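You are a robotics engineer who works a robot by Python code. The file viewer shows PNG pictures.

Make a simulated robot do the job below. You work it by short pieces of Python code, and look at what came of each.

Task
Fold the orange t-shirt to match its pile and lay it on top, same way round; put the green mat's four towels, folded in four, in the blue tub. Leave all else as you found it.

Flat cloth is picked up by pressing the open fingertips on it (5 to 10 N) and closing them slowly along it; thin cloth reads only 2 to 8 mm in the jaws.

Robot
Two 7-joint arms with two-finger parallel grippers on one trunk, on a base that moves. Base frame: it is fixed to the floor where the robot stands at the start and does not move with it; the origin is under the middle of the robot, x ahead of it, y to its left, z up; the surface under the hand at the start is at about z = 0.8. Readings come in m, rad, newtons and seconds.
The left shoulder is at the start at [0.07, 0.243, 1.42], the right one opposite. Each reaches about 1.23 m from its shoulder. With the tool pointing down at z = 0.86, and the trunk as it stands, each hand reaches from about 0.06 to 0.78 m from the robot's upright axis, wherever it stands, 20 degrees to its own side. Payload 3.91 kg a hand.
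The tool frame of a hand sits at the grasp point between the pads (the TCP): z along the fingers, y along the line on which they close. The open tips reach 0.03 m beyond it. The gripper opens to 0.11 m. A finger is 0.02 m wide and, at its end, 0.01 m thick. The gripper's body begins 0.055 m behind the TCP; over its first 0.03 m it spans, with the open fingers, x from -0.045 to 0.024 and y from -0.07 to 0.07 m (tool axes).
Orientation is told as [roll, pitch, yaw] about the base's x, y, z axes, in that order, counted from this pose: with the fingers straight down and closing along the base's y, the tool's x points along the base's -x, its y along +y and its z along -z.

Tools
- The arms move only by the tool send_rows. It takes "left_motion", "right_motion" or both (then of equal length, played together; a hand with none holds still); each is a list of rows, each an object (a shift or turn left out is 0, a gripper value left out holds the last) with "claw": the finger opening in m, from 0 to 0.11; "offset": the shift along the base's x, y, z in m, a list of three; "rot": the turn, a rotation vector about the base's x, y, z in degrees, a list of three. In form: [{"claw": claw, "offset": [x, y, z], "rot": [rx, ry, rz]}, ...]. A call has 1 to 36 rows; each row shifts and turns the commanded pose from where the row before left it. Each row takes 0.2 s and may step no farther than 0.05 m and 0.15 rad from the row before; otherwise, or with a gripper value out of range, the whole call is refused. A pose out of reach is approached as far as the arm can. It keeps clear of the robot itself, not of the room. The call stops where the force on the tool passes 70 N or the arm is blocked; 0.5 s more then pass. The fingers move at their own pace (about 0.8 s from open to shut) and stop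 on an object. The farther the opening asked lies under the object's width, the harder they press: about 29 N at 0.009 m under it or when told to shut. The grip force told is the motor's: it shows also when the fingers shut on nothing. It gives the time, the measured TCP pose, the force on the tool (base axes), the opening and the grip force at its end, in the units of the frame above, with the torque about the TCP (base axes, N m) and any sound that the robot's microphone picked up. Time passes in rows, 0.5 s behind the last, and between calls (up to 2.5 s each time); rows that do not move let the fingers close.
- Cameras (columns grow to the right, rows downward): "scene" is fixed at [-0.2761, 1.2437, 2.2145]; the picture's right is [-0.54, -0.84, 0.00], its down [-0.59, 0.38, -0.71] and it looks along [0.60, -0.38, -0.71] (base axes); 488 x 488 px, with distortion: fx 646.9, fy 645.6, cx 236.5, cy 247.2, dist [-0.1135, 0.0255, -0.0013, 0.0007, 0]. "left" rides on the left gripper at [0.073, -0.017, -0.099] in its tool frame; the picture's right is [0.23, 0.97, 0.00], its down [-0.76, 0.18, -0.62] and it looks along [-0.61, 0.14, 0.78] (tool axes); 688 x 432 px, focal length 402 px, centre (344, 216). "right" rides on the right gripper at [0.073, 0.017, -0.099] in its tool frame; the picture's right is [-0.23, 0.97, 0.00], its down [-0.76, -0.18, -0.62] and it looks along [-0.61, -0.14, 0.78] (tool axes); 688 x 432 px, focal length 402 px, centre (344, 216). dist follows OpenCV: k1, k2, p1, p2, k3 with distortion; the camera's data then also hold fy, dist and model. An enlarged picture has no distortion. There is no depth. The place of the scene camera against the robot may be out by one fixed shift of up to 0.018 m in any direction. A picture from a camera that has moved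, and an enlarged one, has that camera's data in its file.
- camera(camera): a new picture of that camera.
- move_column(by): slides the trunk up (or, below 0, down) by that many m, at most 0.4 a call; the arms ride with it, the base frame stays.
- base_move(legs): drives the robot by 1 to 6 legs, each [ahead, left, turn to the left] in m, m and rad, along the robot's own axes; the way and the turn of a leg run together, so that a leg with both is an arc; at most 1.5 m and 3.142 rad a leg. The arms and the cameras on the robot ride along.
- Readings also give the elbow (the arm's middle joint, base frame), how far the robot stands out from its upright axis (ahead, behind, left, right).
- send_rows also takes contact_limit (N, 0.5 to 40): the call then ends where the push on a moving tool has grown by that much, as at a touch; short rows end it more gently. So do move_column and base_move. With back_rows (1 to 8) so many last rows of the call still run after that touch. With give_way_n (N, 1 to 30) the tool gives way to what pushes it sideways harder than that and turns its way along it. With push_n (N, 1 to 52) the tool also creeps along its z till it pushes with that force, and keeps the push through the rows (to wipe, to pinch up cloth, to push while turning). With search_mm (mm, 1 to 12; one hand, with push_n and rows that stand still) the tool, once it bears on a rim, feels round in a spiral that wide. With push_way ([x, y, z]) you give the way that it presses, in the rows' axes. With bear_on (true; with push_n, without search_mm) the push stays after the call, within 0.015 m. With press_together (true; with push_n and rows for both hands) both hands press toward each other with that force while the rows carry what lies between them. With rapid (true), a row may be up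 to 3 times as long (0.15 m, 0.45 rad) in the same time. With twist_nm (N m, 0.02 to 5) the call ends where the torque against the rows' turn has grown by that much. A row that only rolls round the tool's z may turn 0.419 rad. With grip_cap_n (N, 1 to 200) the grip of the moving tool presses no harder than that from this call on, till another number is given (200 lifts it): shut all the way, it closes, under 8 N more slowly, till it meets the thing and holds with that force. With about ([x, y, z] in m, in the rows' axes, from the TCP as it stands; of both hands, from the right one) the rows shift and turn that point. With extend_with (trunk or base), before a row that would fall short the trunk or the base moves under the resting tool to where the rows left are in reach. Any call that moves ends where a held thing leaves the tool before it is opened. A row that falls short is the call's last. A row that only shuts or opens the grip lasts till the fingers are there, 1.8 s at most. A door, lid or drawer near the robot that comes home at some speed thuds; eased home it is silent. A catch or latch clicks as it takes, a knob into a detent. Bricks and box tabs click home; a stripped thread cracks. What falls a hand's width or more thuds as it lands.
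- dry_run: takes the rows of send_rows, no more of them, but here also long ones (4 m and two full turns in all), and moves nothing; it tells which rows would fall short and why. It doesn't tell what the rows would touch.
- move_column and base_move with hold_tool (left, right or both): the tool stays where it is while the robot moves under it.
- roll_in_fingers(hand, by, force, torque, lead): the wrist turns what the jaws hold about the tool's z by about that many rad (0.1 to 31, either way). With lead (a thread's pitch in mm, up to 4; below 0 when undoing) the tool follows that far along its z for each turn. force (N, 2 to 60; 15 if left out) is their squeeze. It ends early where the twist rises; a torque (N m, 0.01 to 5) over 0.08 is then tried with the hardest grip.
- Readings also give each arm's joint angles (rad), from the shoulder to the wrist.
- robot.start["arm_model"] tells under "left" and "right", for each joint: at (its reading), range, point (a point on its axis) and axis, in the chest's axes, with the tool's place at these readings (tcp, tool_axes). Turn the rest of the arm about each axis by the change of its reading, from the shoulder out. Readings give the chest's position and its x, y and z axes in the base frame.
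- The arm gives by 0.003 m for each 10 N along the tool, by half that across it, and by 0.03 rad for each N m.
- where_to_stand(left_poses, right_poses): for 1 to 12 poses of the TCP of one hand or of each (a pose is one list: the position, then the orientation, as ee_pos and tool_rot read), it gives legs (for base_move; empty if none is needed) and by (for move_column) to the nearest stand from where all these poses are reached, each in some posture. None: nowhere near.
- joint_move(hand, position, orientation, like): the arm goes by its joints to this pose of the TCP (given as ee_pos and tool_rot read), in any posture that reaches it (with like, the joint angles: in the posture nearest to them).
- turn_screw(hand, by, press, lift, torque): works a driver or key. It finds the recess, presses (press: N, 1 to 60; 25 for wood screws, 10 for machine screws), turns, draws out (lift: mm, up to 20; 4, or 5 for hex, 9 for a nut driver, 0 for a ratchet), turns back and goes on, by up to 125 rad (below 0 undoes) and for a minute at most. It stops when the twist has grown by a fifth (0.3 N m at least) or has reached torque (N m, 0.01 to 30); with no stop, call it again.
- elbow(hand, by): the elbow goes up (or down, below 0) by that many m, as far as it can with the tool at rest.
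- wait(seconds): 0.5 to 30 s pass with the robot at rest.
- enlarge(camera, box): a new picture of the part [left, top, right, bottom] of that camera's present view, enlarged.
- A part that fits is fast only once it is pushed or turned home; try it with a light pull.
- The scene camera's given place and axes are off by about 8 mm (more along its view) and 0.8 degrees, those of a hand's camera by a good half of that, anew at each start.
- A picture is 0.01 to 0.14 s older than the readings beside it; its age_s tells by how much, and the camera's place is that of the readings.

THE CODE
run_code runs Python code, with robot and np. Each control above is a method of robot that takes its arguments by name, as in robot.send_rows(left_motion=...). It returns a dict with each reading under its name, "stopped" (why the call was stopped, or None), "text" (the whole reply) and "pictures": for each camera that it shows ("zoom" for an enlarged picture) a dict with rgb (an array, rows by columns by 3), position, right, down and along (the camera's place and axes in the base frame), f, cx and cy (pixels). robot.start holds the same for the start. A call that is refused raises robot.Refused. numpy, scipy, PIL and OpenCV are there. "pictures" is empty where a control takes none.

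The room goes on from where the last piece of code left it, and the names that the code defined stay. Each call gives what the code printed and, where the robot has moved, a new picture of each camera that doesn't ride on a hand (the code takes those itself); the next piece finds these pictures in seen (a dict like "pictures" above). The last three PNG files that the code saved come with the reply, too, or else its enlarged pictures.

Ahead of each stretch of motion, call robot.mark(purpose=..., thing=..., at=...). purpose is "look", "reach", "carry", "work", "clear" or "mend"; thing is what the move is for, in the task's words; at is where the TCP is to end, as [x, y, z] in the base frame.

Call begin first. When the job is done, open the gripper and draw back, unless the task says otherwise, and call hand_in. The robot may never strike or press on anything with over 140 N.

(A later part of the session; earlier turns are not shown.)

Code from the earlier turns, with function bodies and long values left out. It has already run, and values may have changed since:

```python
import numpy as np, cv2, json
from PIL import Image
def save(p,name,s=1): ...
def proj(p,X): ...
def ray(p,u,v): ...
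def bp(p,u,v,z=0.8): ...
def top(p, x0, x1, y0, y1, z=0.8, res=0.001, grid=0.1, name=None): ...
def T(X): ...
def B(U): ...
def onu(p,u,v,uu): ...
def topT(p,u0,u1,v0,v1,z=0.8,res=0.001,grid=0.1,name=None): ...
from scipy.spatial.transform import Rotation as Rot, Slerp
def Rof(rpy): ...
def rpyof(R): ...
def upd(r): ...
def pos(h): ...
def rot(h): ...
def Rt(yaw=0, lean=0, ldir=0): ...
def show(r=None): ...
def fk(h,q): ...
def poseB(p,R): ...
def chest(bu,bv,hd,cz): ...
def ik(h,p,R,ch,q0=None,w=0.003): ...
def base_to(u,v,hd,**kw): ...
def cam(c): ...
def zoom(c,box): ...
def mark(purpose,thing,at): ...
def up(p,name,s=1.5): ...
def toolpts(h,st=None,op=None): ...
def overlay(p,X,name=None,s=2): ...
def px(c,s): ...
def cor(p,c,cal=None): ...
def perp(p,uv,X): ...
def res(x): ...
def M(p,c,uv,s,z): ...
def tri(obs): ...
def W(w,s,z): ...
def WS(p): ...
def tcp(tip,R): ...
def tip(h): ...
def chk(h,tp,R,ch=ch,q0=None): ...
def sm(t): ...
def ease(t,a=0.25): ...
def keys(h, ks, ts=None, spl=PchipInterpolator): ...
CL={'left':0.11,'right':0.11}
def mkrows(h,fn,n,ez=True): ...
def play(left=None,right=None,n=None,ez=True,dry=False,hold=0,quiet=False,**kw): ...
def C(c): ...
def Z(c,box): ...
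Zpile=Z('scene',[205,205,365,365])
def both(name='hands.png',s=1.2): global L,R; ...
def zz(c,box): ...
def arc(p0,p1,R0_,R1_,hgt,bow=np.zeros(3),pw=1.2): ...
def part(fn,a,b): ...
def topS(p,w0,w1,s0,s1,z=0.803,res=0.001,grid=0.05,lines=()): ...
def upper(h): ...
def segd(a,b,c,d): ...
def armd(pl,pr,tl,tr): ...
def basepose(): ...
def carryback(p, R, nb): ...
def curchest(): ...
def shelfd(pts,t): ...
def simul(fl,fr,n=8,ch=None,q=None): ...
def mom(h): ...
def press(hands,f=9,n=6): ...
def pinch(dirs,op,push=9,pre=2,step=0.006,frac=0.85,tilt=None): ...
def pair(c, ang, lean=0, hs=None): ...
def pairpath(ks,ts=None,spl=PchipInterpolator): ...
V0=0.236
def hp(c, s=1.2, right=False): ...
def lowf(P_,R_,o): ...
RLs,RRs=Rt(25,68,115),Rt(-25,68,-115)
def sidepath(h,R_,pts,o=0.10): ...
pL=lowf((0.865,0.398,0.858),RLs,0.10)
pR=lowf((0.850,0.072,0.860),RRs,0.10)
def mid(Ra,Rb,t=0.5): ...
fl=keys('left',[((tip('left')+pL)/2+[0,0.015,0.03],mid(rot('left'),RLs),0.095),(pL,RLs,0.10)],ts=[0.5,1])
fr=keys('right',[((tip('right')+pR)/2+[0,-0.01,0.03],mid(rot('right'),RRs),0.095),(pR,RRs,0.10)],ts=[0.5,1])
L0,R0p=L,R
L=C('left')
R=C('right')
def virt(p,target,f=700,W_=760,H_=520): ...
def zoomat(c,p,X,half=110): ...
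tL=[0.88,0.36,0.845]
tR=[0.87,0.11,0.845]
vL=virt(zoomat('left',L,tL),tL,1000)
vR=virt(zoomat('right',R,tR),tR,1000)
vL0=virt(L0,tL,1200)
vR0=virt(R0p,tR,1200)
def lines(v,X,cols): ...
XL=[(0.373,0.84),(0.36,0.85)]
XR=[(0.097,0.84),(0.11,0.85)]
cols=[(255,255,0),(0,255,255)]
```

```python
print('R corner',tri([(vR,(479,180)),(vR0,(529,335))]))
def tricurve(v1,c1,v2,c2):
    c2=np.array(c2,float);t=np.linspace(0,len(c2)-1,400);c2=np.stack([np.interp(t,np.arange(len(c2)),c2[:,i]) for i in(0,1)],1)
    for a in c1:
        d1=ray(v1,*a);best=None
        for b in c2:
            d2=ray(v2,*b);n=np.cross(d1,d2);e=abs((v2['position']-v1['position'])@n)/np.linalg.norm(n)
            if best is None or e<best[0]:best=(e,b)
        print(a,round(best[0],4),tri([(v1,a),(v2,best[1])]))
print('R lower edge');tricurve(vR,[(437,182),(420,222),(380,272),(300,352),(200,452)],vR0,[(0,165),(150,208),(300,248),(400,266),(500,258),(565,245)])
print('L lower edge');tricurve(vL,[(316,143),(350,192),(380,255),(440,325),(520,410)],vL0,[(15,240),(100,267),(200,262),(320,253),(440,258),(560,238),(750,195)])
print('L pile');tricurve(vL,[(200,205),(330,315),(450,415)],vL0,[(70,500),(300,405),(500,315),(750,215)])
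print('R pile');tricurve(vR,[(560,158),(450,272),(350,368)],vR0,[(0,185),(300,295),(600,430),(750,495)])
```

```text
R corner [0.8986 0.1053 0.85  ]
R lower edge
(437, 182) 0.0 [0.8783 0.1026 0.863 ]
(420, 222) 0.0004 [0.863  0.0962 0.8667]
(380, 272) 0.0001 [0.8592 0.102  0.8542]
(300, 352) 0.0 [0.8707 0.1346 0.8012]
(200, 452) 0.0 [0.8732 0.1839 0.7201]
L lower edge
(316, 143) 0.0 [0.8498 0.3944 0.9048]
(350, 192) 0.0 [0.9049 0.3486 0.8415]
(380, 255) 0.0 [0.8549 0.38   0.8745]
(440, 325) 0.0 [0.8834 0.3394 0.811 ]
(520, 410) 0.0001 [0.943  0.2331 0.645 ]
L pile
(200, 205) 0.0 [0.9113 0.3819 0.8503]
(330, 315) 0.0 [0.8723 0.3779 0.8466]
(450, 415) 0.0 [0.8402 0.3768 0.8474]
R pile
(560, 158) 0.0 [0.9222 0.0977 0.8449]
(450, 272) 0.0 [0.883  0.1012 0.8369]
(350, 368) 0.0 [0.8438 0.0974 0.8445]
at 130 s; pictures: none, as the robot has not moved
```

```python
def sideview():
    global L,R
    L=C('left');R=C('right');out=[]
    for h,p in(('left',L),('right',R)):
        y=upper(h);t=tip(h)-y*(CL[h]/2)+np.array([0.012,0,0]);out.append(virt(zoomat(h,p,t,150),t,750)['rgb']);print(h,'low corner',(tip(h)-y*(CL[h]/2+0.009)).round(4))
    Image.fromarray(np.hstack(out)).save('z.png')
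fl=keys('left',[(lowf((0.880,0.380,0.847),RLs,0.1),RLs),(lowf((0.886,0.360,0.8445),RLs,0.1),RLs)],ts=[0.55,1])
fr=keys('right',[(lowf((0.862,0.090,0.8455),RRs,0.1),RRs),(lowf((0.867,0.108,0.8445),RRs,0.1),RRs)],ts=[0.55,1])
play(fl,fr,n=5)
sideview()
```

```text
5 rows
stopped: None  t 131.7
left pos [0.886  0.3771 0.9122] rpyT [-65.3  -0.9  25.2] F [-2.9 22.1 13.1] open 0.0996 grip 0.1 elbow [0.66 0.92 1.29] q [ 1.29  0.7  -2.01  1.61  2.11  0.24  0.82]
right pos [0.8631 0.0913 0.9099] rpyT [ 65.6  -1.3 -25.3] F [ -1.4 -22.7  -1.4] open 0.1022 grip 4.7 elbow [ 0.28 -0.09  1.07] q [ 0.67  0.56 -0.78  1.21  1.96 -1.02  0.12]
base [0.048 0.504] -15.4 chest z 1.4213 out [0.93, 0.27, 0.66, 0.61]
left low corner [0.8881 0.3752 0.8461]
right low corner [0.8657 0.0933 0.8438]
at 132 s; pictures: scene, z.png
```

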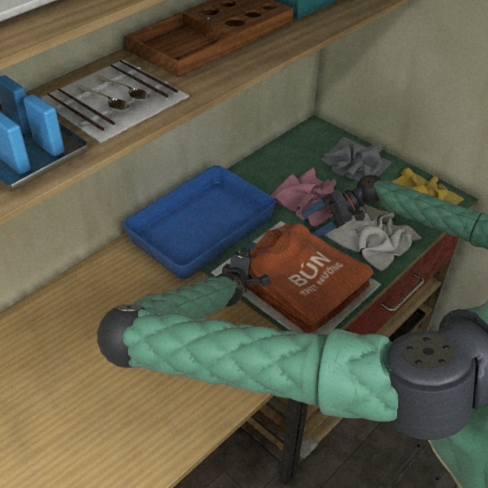

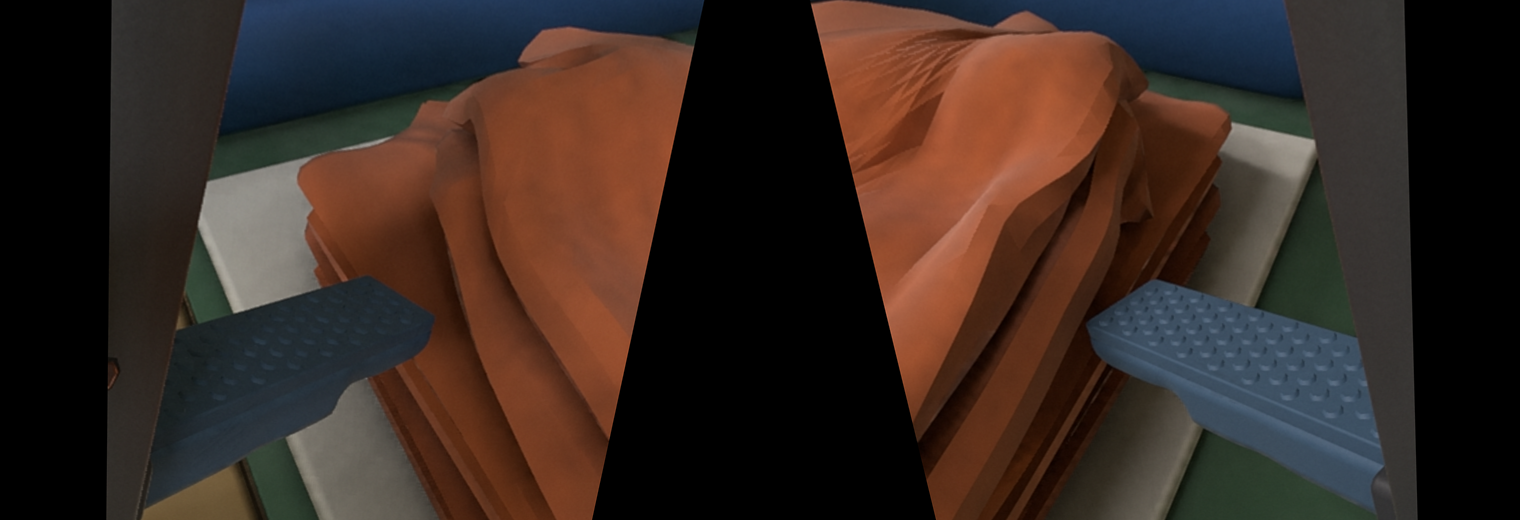

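```python
def rw(d,**k): return dict(offset=[float(a) for a in B(d)],**k)
mark('mend','orange t-shirt',pos('left')+[0,0,0.006])
r=robot.send_rows(left_motion=[rw([0,0.016,0.001]),rw([0,0.002,0.006])],right_motion=[rw([0,-0.016,0.001]),rw([0,-0.002,0.006])]);show(r)
sideview()
Zn=Z('scene',[205,205,365,365])
a=topT(Zpile,0.55,1.08,0.03,0.45,z=0.81,res=0.0008,grid=0.05);b=topT(Zn,0.55,1.08,0.03,0.45,z=0.81,res=0.0008,grid=0.05)
Image.fromarray(np.hstack([a,b])).save('top.png')
```

```text
stopped: None  t 133.8
left pos [0.8827 0.3826 0.9174] rpyT [-67.7  -0.1  25.2] F [ 0.4 -0.5 -0.5] open 0.1001 grip 0.1 elbow [0.65 0.94 1.27] q [ 1.24  0.73 -1.94  1.62  2.02  0.23  0.87]
right pos [0.8647 0.0854 0.9178] rpyT [ 67.9  -0.2 -25.2] F [0.3 0.1 0.1] open 0.1003 grip 0.0 elbow [ 0.28 -0.09  1.07] q [ 0.66  0.56 -0.75  1.2   1.99 -1.05  0.11]
base [0.048 0.504] -15.4 chest z 1.4211 out [0.93, 0.27, 0.67, 0.6]
left low corner [0.8851 0.3778 0.8514]
right low corner [0.8674 0.0903 0.8518]
at 134 s; pictures: scene, z.png, top.png
```

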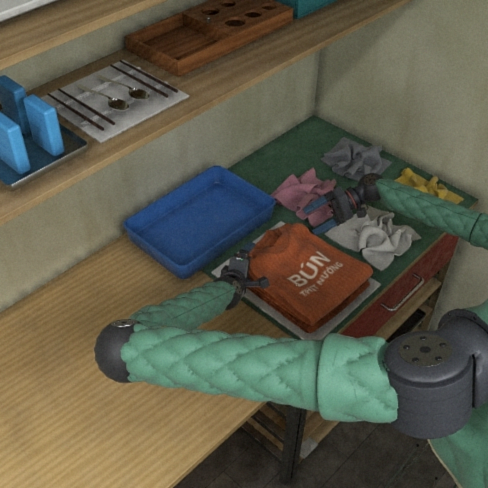

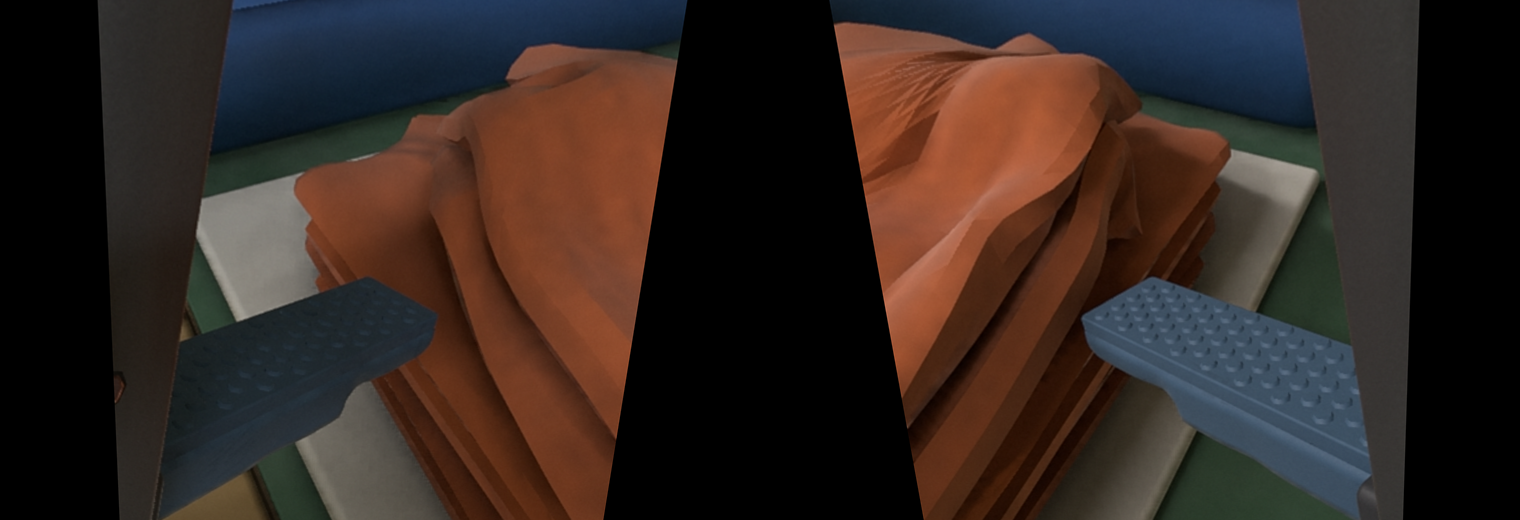

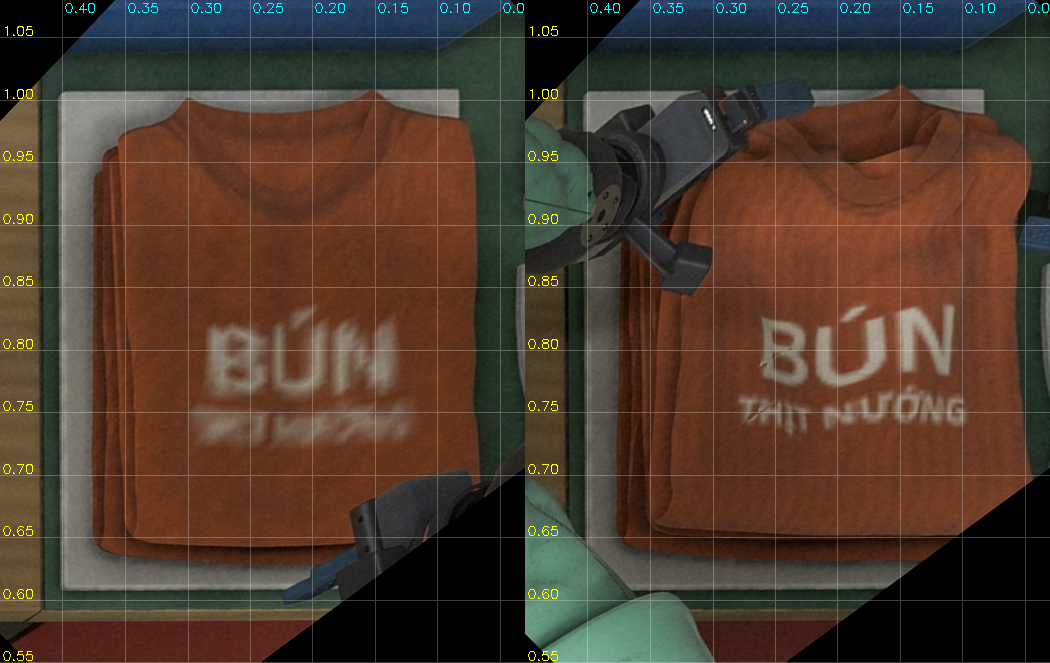

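```python
r=robot.send_rows(left_motion=[rw([0.0,-0.0125,-0.0002])]*3,right_motion=[rw([0.001,0.012,-0.0003])]*3,contact_limit=4);show(r)
sideview()
```

```text
stopped: None  t 135.8
left pos [0.8832 0.3443 0.917 ] rpyT [-67.7  -0.1  25.2] F [ 0.4 -0.4 -0.2] open 0.1001 grip 0.0 elbow [0.67 0.9  1.28] q [ 1.28  0.66 -1.98  1.6   2.12  0.27  0.82]
right pos [0.868  0.1206 0.9171] rpyT [ 67.8  -0.2 -25.2] F [ 0.  -0.4  0.7] open 0.1001 grip 0.0 elbow [ 0.29 -0.08  1.06] q [ 0.66  0.54 -0.78  1.23  1.97 -1.    0.15]
base [0.048 0.504] -15.4 chest z 1.4208 out [0.93, 0.27, 0.64, 0.6]
left low corner [0.8856 0.3394 0.851 ]
right low corner [0.8705 0.1255 0.8511]
at 136 s; pictures: scene, z.png
```

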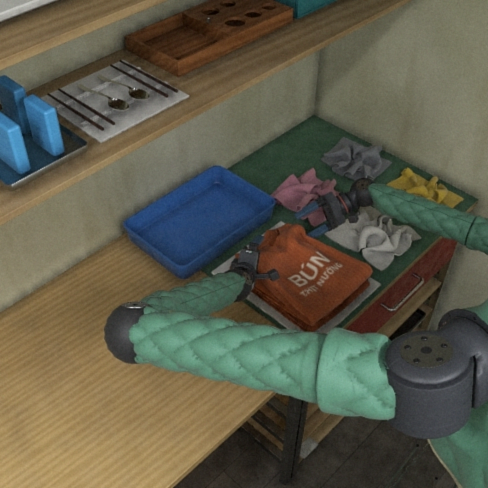

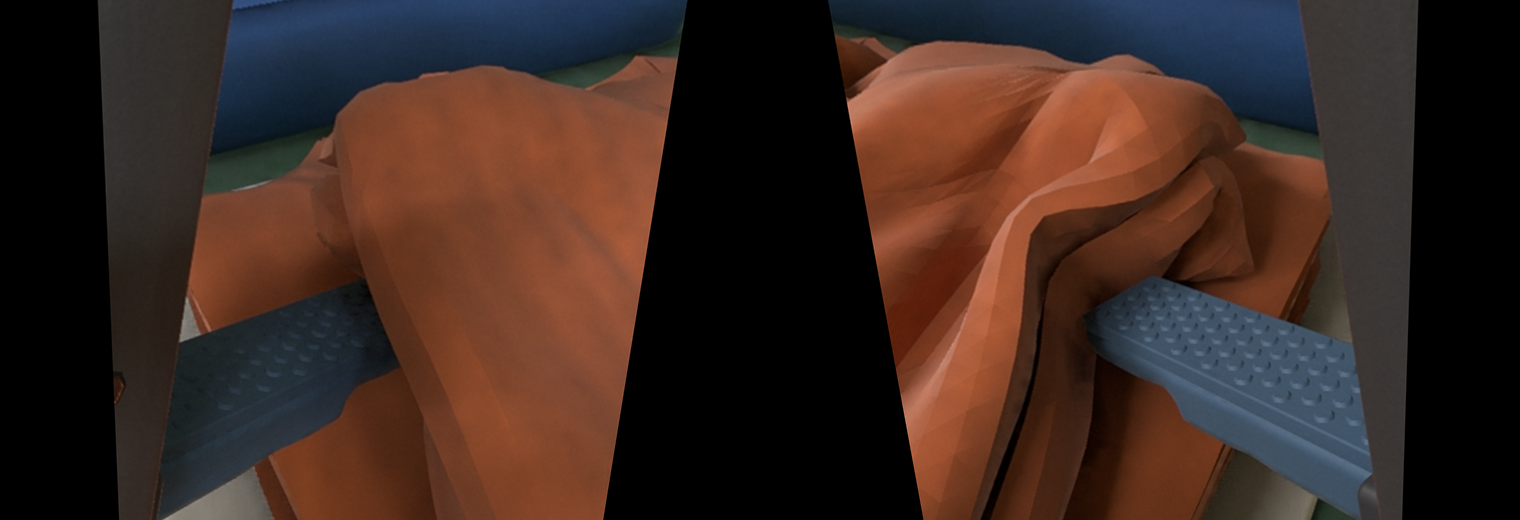

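```python
RUl,RUr=Rt(-90),Rt(90)
pL=np.array([0.81,0.325,0.90]);pR=np.array([0.81,0.147,0.90])
fl=keys('left',[(tip('left')+[0,0.04,0.004],RLs),(np.array([0.86,0.39,0.945]),mid(RLs,RUl,0.3)),(np.array([0.83,0.35,0.935]),mid(RLs,RUl,0.7)),(pL,RUl)],ts=[0.13,0.38,0.72,1])
fr=keys('right',[(tip('right')+[0,-0.04,0.004],RRs),(np.array([0.85,0.08,0.945]),mid(RRs,RUr,0.3)),(np.array([0.83,0.12,0.935]),mid(RRs,RUr,0.7)),(pR,RUr)],ts=[0.13,0.38,0.72,1])
play(fl,fr,dry=True)
mark('mend','orange t-shirt',pL+[0,0,0.03])
play(fl,fr)
both()
Zs=Z('scene',[220,205,360,345]);save(Zs,'z2.png',2)
```

```text
25 every row is in reach
25 rows
stopped: None  t 142.2
left pos [0.8093 0.3251 0.9303] rpyT [ -0.3  -0.1 -89.5] F [-0.2 -0.1  0. ] open 0.1001 grip 0.0 elbow [0.71 0.79 1.31] q [ 1.36  0.45 -1.83  1.57  1.36 -1.22 -0.11]
right pos [0.8096 0.1464 0.9299] rpyT [ 0.2 -0.2 90. ] F [-0.3  0.2  0.3] open 0.1003 grip 0.2 elbow [ 0.38 -0.11  1.19] q [ 1.03  0.58 -1.32  1.52  1.13 -1.48 -0.94]
base [0.048 0.504] -15.4 chest z 1.42 out [0.9, 0.27, 0.54, 0.6]
at 142 s; pictures: scene, hands.png, z2.png
```

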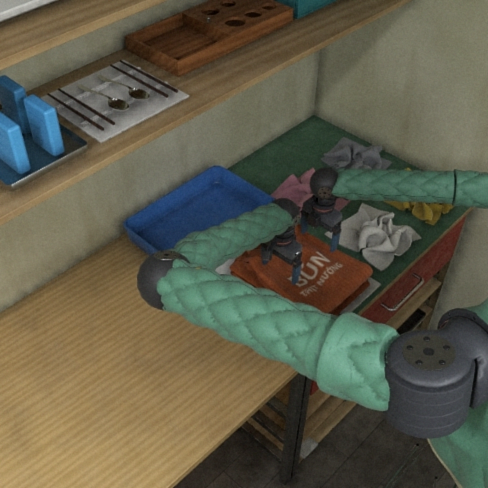

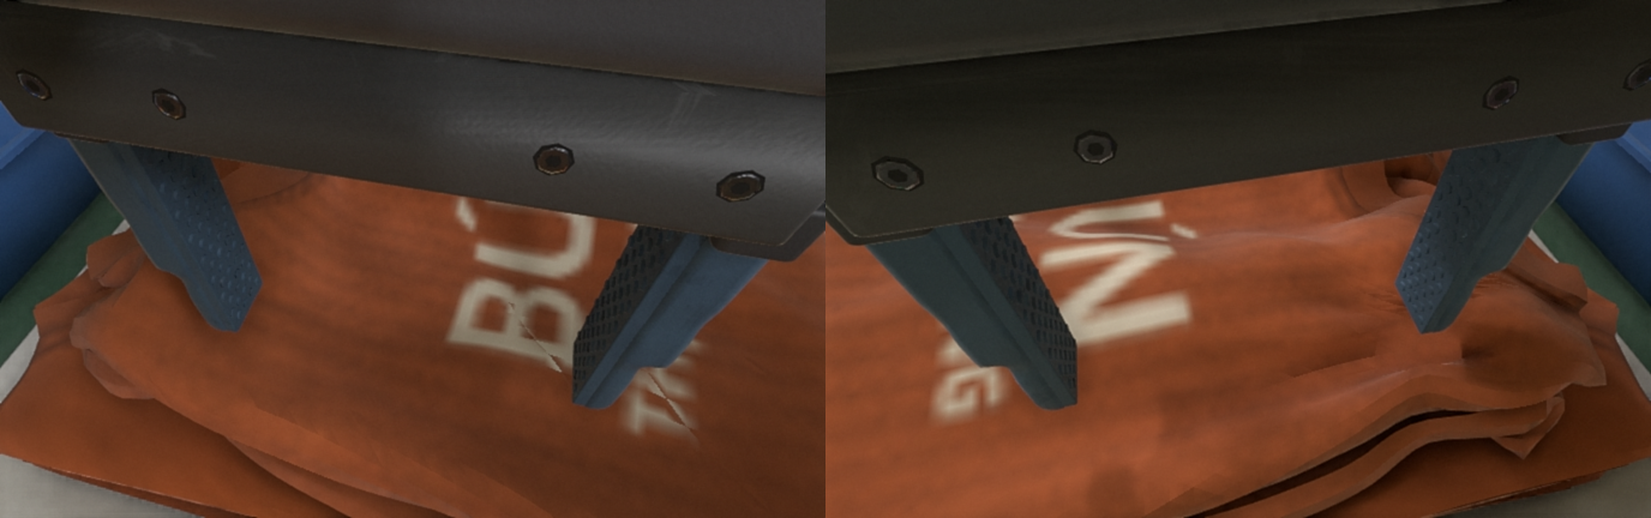

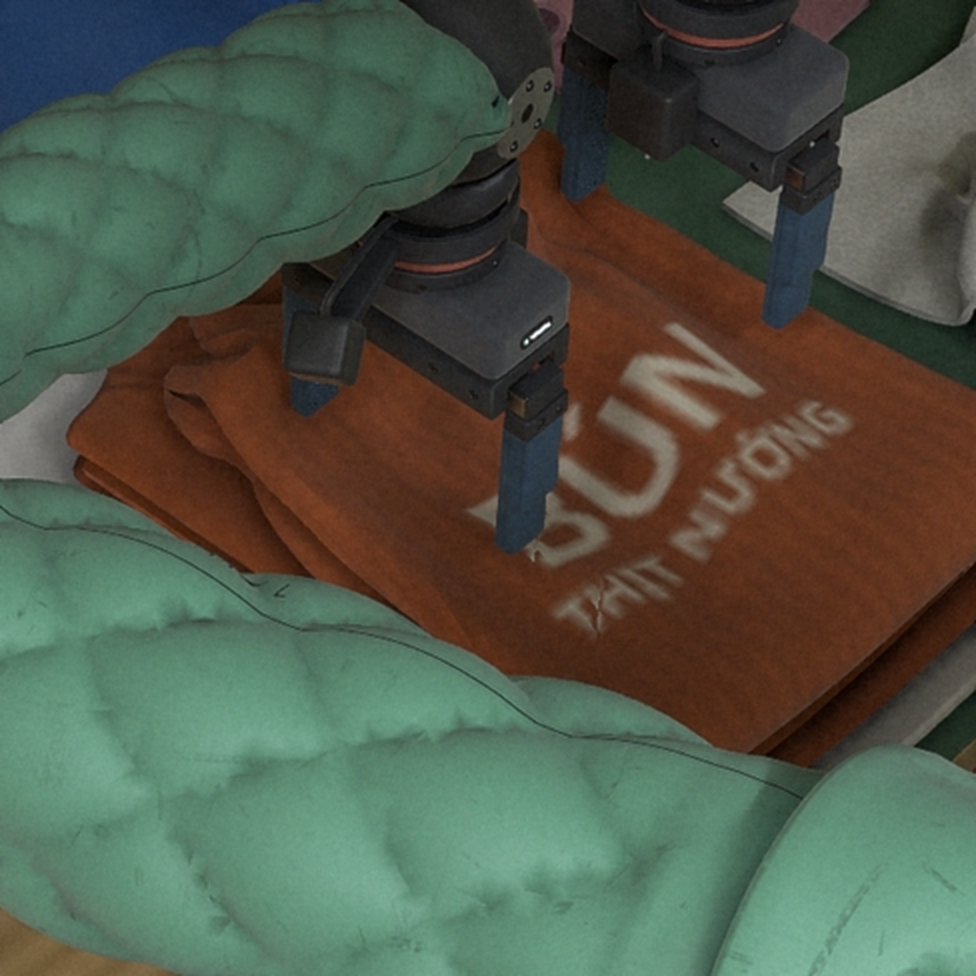

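```python
play(keys('left',[([0.797,0.322,0.866],RUl)]),keys('right',[([0.794,0.152,0.866],RUr)]),n=3,quiet=True)
press(['left','right'],7,7)
both()
```

```text
left F tool [-0.   0.2 -4.5] centre of pressure (tool x,y) [0.0154 0.0114] tip [0.7973 0.3222 0.8575] y axis [ 1. -0.  0.]
right F tool [ 0.1  0.3 -5.4] centre of pressure (tool x,y) [-0.0007  0.0058] tip [0.7947 0.1524 0.8565] y axis [-1. -0. -0.]
at 146 s; pictures: scene, hands.png
```

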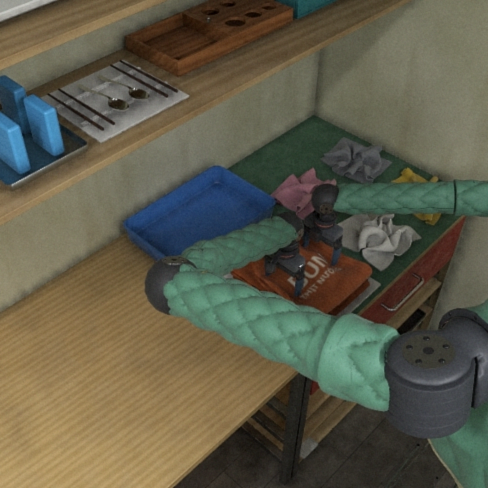

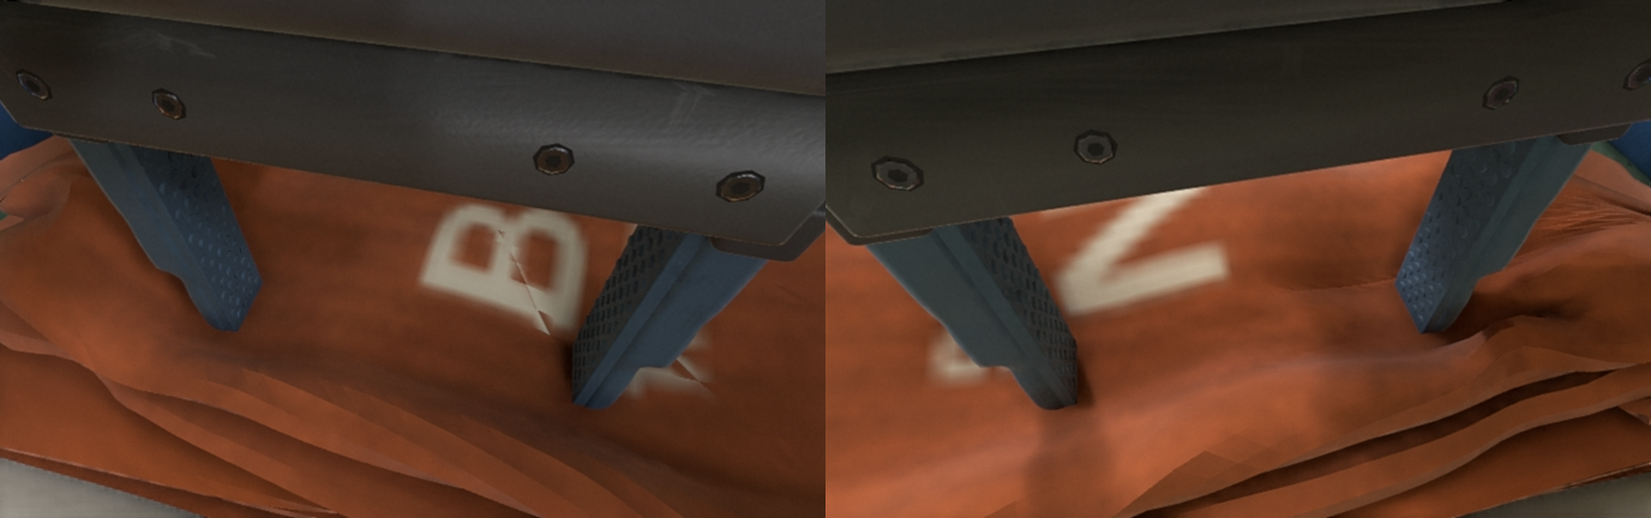

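```python
def slideclaw(dirs,c0,c1,push,frac=1.0,pre=2,n=10):
    cs=np.linspace(c0,c1,n+1);rows={}
    for h,d in dirs.items():
        rr=[dict(offset=[0,0,0]) for _ in range(pre)];prev=0
        for a,b in zip(cs[:-1],cs[1:]):
            rr.append(rw([d[0]*prev,d[1]*prev,0],claw=float(round(b,4))));prev=frac*abs(a-b)/2
        rows[h+'_motion']=rr+[rw([d[0]*prev,d[1]*prev,0])];CL[h]=float(c1)
    r=robot.send_rows(push_n=push,**rows);show(r);return r
slideclaw({'left':(-1,0),'right':(-1,0)},0.10,0.03,8)
both()
Zs=Z('scene',[220,205,360,345]);save(Zs,'z2.png',2)
```

```text
stopped: None  t 148.9
left pos [0.7631 0.3219 0.886 ] rpyT [  0.5   0.1 -90.4] F [ 2.8 -0.8  8.2] open 0.0298 grip 1.0 elbow [0.7  0.78 1.28] q [ 1.31  0.44 -1.87  1.62  1.28 -1.18 -0.04]
right pos [0.7607 0.1528 0.8855] rpyT [-0.4 -0.1 90. ] F [2.5 0.9 7.8] open 0.0301 grip 1.8 elbow [ 0.35 -0.13  1.17] q [ 0.96  0.63 -1.35  1.59  1.07 -1.43 -0.89]
base [0.048 0.504] -15.4 chest z 1.4214 out [0.84, 0.27, 0.53, 0.62]
at 150 s; pictures: scene, hands.png, z2.png
```

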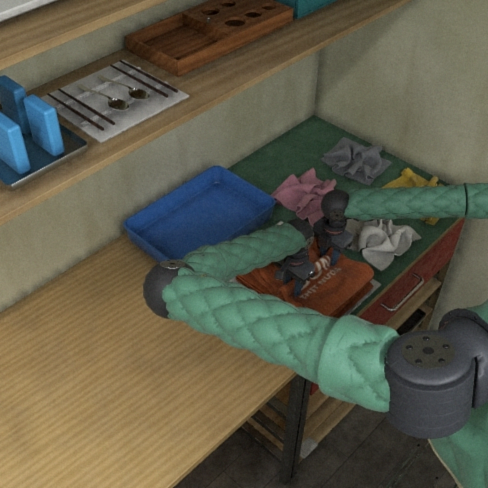

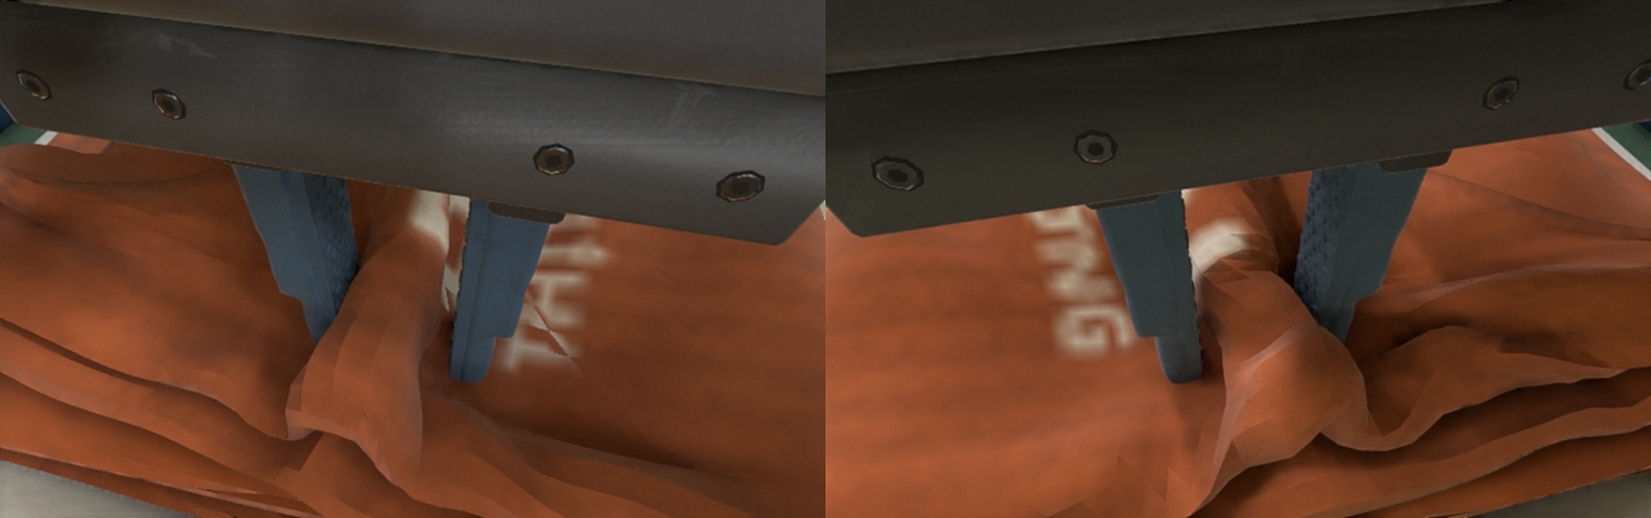

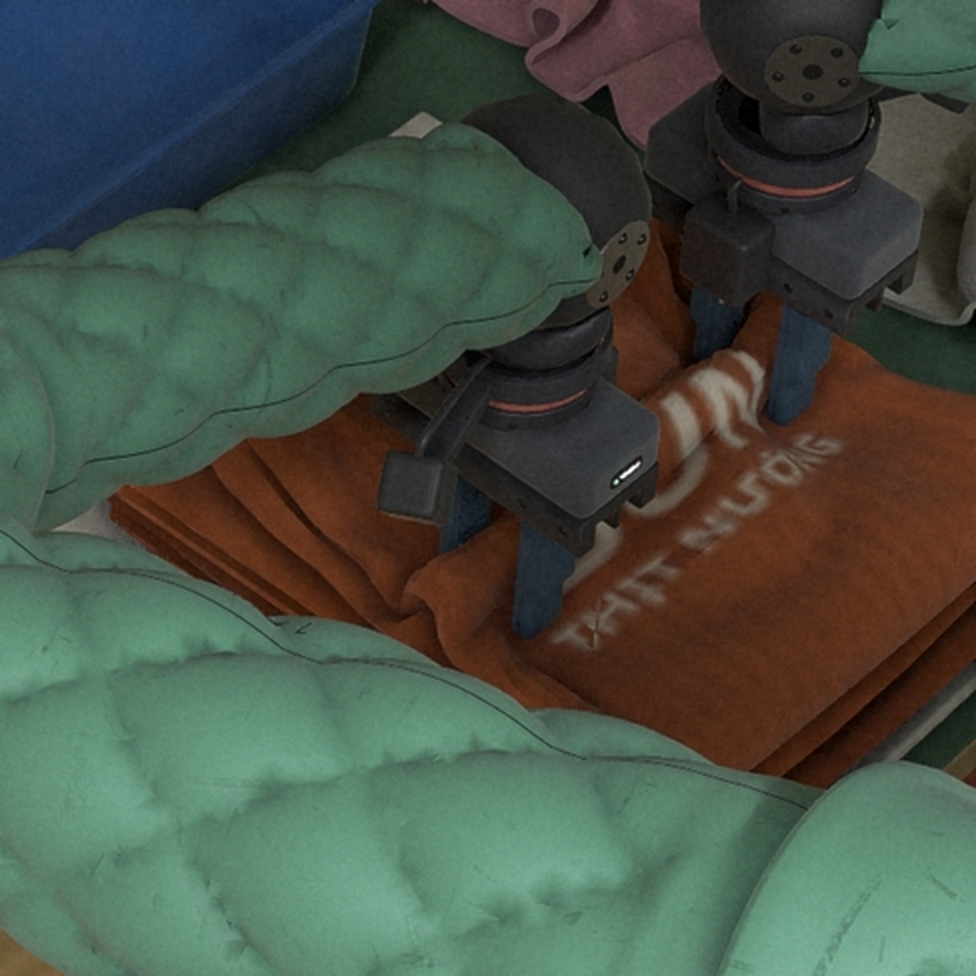

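```python
mark('mend','orange t-shirt',[0.91,0.345,0.94])
play(keys('left',[([0.763,0.322,0.905],RUl,0.036),([0.83,0.335,0.925],RUl,0.05),([0.91,0.345,0.915],RUl,0.07)],ts=[0.35,0.68,1]),keys('right',[([0.761,0.152,0.905],RUr,0.036),([0.83,0.138,0.925],RUr,0.05),([0.90,0.125,0.915],RUr,0.07)],ts=[0.35,0.68,1]),n=7)
both()
Image.fromarray(np.hstack([zz('left',[150,0,510,226]),zz('right',[170,0,530,226])])).resize((1651,518),Image.LANCZOS).save('z.png')
Zs=Z('scene',[220,205,360,345]);save(Zs,'z2.png',2)
```

```text
7 rows
stopped: None  t 152.6
left pos [0.9091 0.3447 0.9412] rpyT [ -0.4   0.1 -90. ] F [-0.2  0.   0.3] open 0.0695 grip 0.1 elbow [0.71 0.78 1.31] q [ 1.37  0.44 -1.8   1.36  1.44 -1.23 -0.34]
right pos [0.8994 0.1247 0.9405] rpyT [ 0.4  0.4 90.1] F [ 0.   0.2 -0.1] open 0.0697 grip 0.0 elbow [ 0.43 -0.07  1.2 ] q [ 1.1   0.46 -1.31  1.24  1.15 -1.47 -1.09]
base [0.048 0.504] -15.4 chest z 1.4215 out [0.98, 0.27, 0.53, 0.55]
at 153 s; pictures: scene, hands.png, z.png, z2.png
```

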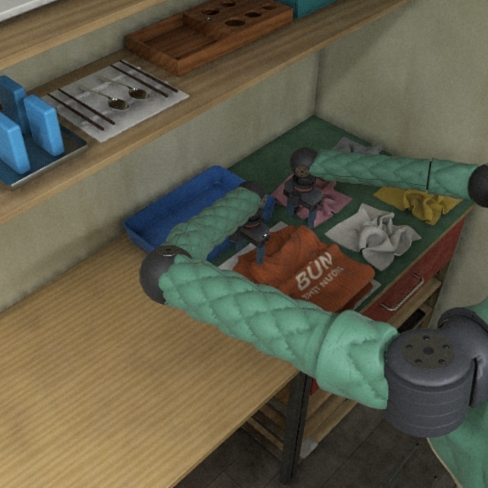

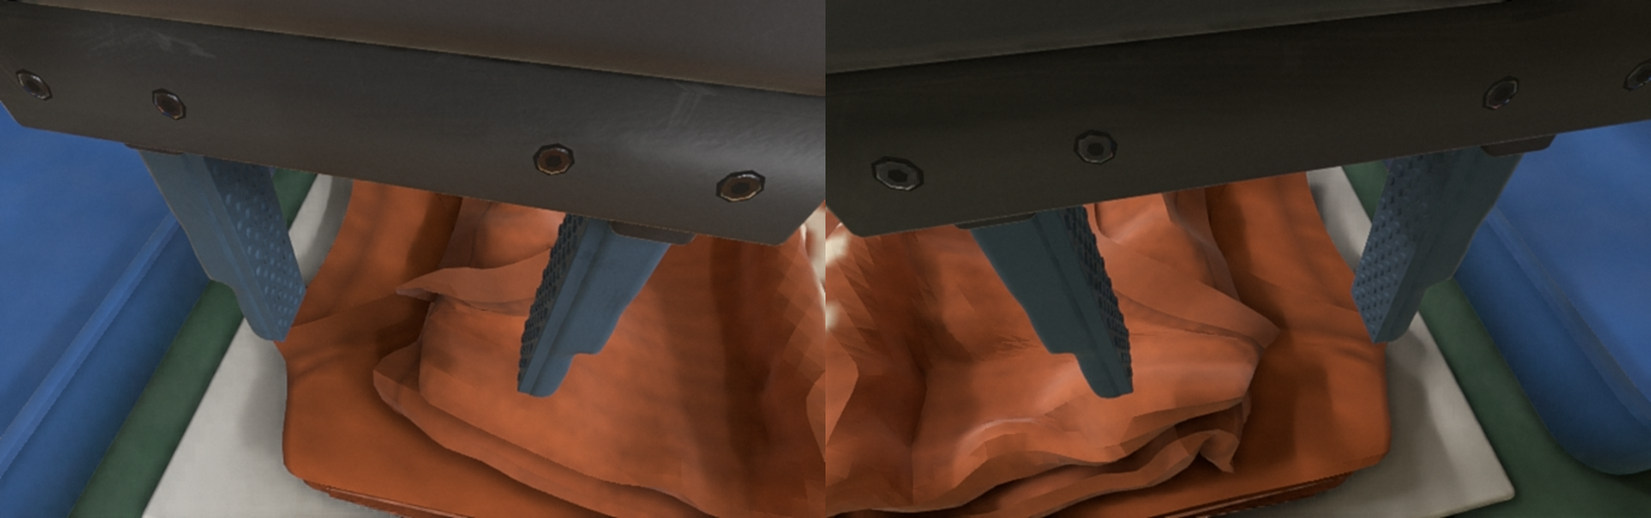

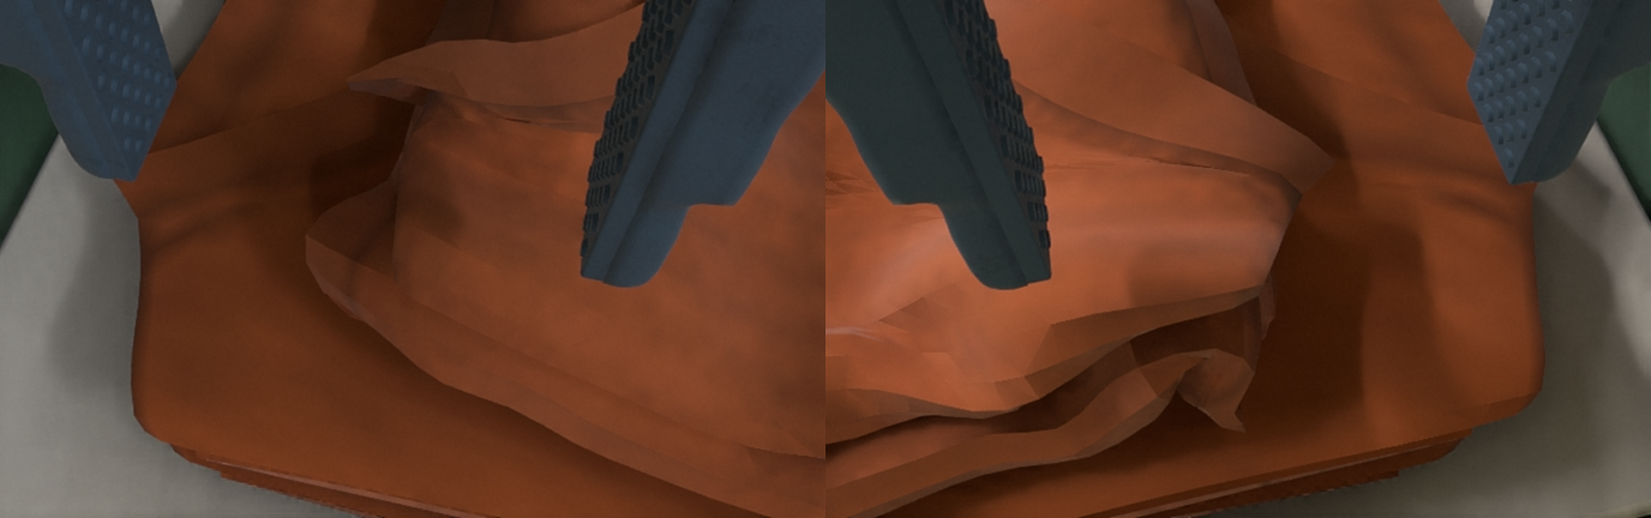

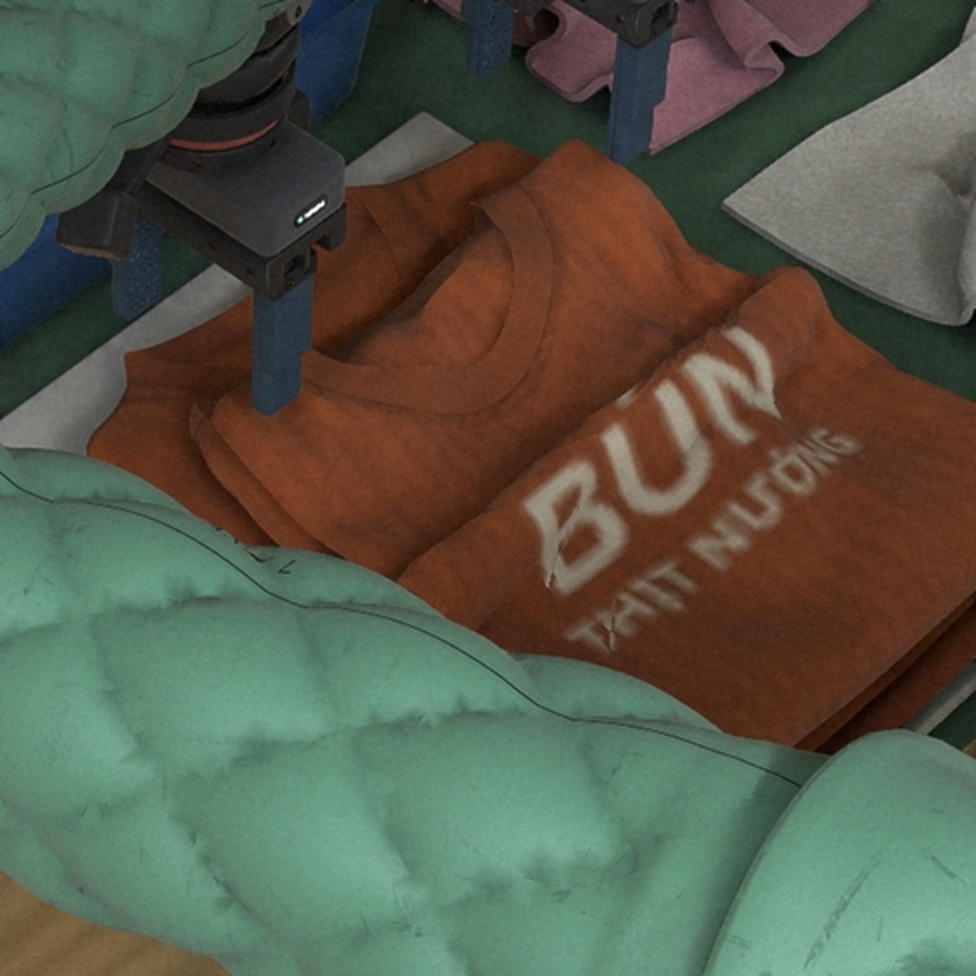

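```python
Zs=Z('scene',[255,245,395,355])
Image.fromarray(np.hstack([topT(Zs,0.55,0.85,0.03,0.42,z=z_,res=0.0006,grid=0.05) for z_ in(0.86,)])).save('top.png');save(Zs,'z2.png',2)
HS=0.10
ul,ur=pairpath([([0.68,V0,0.857],0,0),([0.72,V0,0.93],0,-5),([0.85,V0,1.06],0,-22),([0.995,V0,1.175],0,-38)],ts=[0,0.2,0.6,1])
simul(ul,ur,4);
```

```text
0.00 l e0.000 q[ 1.3  0.5 -1.9  1.8  1.2 -1.2  0.1] elb[0.69 0.8  1.26] shelf0.33 rwall0.82 r e0.000 q[ 0.9  0.7 -1.4  1.8  1.1 -1.4 -0.8] elb[ 0.3  -0.17  1.17] shelf0.44 rwall0.31 d0.20
0.25 l e0.000 q[ 1.4  0.5 -1.8  1.8  1.2 -1.3  0.1] elb[0.71 0.81 1.32] shelf0.30 rwall0.82 r e0.000 q[ 1.   0.7 -1.3  1.8  1.1 -1.5 -0.8] elb[ 0.32 -0.18  1.2 ] shelf0.36 rwall0.31 d0.20
0.50 l e0.000 q[ 1.5  0.5 -1.8  1.8  1.1 -1.3  0.1] elb[0.71 0.82 1.37] shelf0.28 rwall0.82 r e0.000 q[ 1.1  0.7 -1.3  1.8  1.  -1.4 -0.8] elb[ 0.35 -0.17  1.22] shelf0.29 rwall0.32 d0.20
0.75 l e0.000 q[ 1.6  0.5 -1.8  1.7  1.  -1.3  0. ] elb[0.72 0.82 1.42] shelf0.22 rwall0.82 r e0.000 q[ 1.2  0.6 -1.2  1.7  0.9 -1.3 -0.9] elb[ 0.39 -0.15  1.25] shelf0.22 rwall0.34 d0.20
1.00 l e0.000 q[ 1.6  0.5 -1.8  1.6  0.9 -1.3 -0. ] elb[0.72 0.81 1.45] shelf0.13 rwall0.82 r e0.000 q[ 1.2  0.5 -1.2  1.5  0.9 -1.2 -0.9] elb[ 0.43 -0.12  1.27] shelf0.13 rwall0.37 d0.20
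at 153 s; pictures: top.png, z2.png
```

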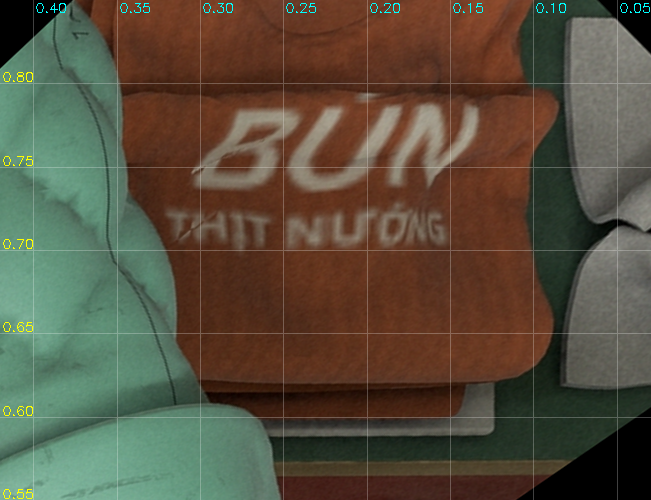

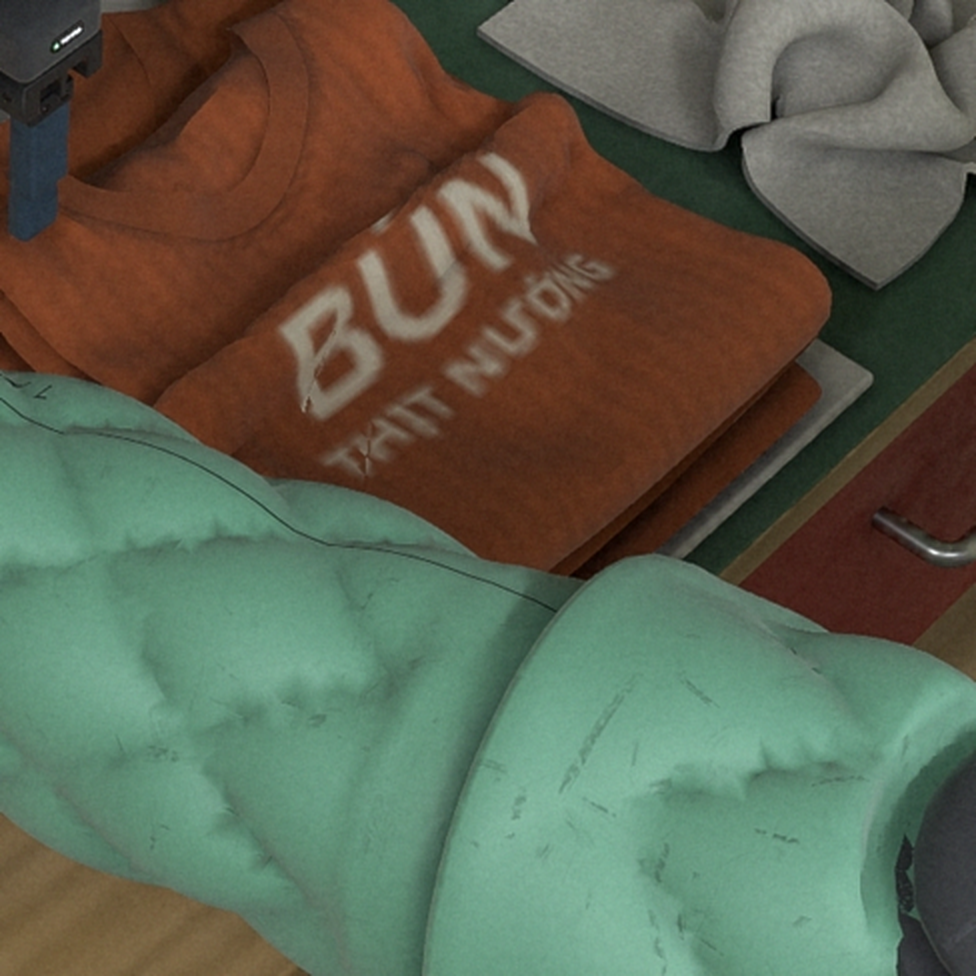

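```python
RPl,RPr=Rt(-90,3,180),Rt(90,3,180)
mark('mend','orange t-shirt',[0.6425,0.332,0.885])
play(keys('left',[([0.77,0.338,0.93],RUl,0.065),([0.648,0.332,0.905],RPl,0.065),([0.6425,0.332,0.863],RPl,0.065)],ts=[0.35,0.72,1]),keys('right',[([0.77,0.13,0.93],RUr,0.065),([0.648,0.136,0.905],RPr,0.065),([0.6425,0.136,0.863],RPr,0.065)],ts=[0.35,0.72,1]),n=10,quiet=True)
press(['left','right'],5,6)
both()
```

```text
left F tool [ 0.  -0.  -1.8] centre of pressure (tool x,y) [ 0.0145 -0.0136] tip [0.6427 0.3322 0.8555] y axis [ 1.   -0.    0.05]
right F tool [-0.2 -0.4 -1.6] centre of pressure (tool x,y) [ 0.0254 -0.0012] tip [0.6429 0.1359 0.8558] y axis [-1.   -0.   -0.05]
at 158 s; pictures: scene, hands.png
```

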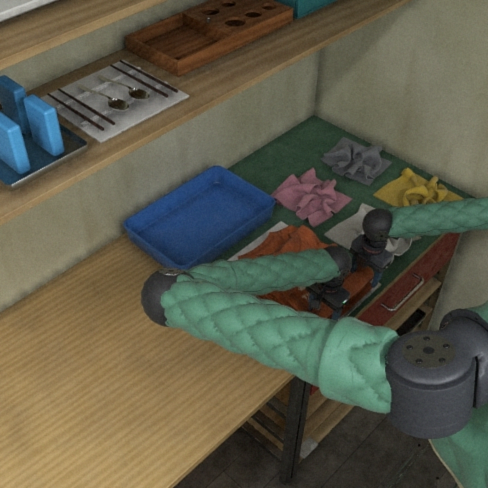

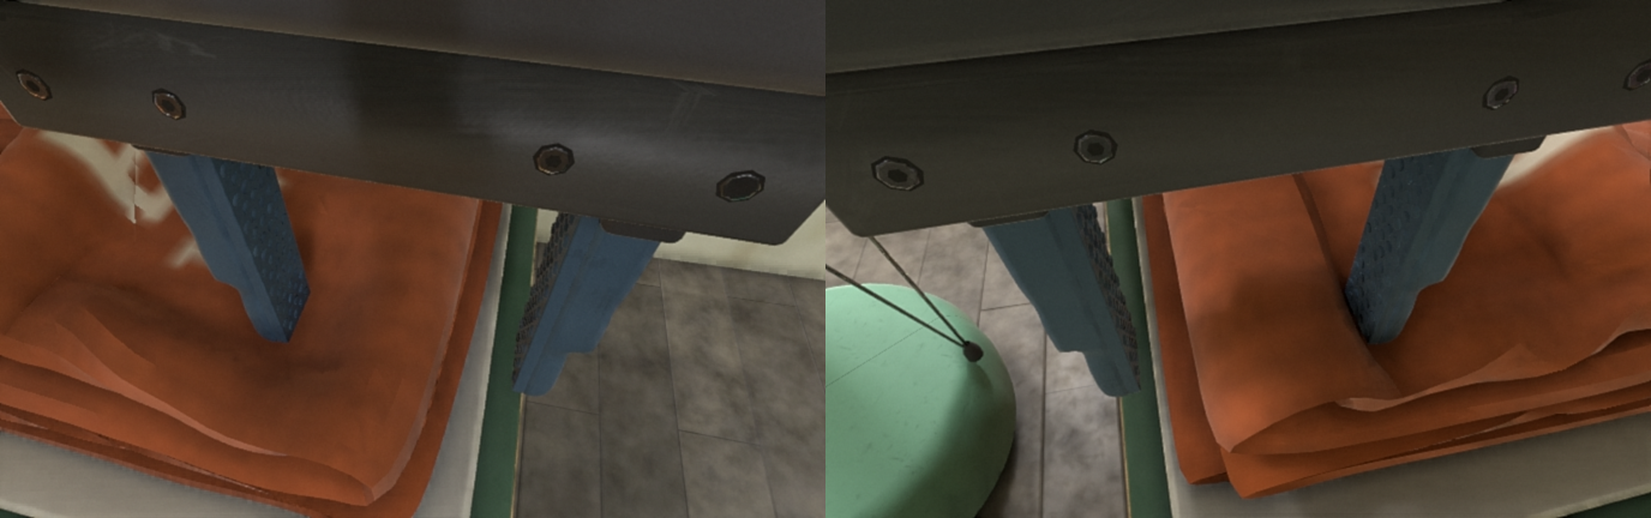

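```python
pinch({'left':(1,0),'right':(1,0)},0.065,push=5,pre=2,frac=1.05)
print(tip('left'),tip('right'))
both()
Image.fromarray(np.hstack([zz('left',[184,0,544,226]),zz('right',[144,0,504,226])])).save('z.png')
```

```text
stopped: None  t 161.0
left pos [0.6727 0.3318 0.8881] rpyT [  2.7  -0.1 -90.1] F [-3.2 -2.   6.3] open 0.0075 grip 26.3 elbow [0.7  0.8  1.27] q [ 1.3   0.46 -1.9   1.82  1.14 -1.21  0.18]
right pos [0.6729 0.1363 0.8851] rpyT [-3.  -0.4 90.2] F [-2.5  1.4  4.9] open 0.0088 grip 19.9 elbow [ 0.27 -0.17  1.17] q [ 0.89  0.78 -1.34  1.81  1.   -1.39 -0.82]
base [0.048 0.504] -15.4 chest z 1.4209 out [0.76, 0.27, 0.54, 0.69]
[0.6740705  0.33169065 0.85813319] [0.67445197 0.1364701  0.85514128]
at 162 s; pictures: scene, hands.png, z.png
```

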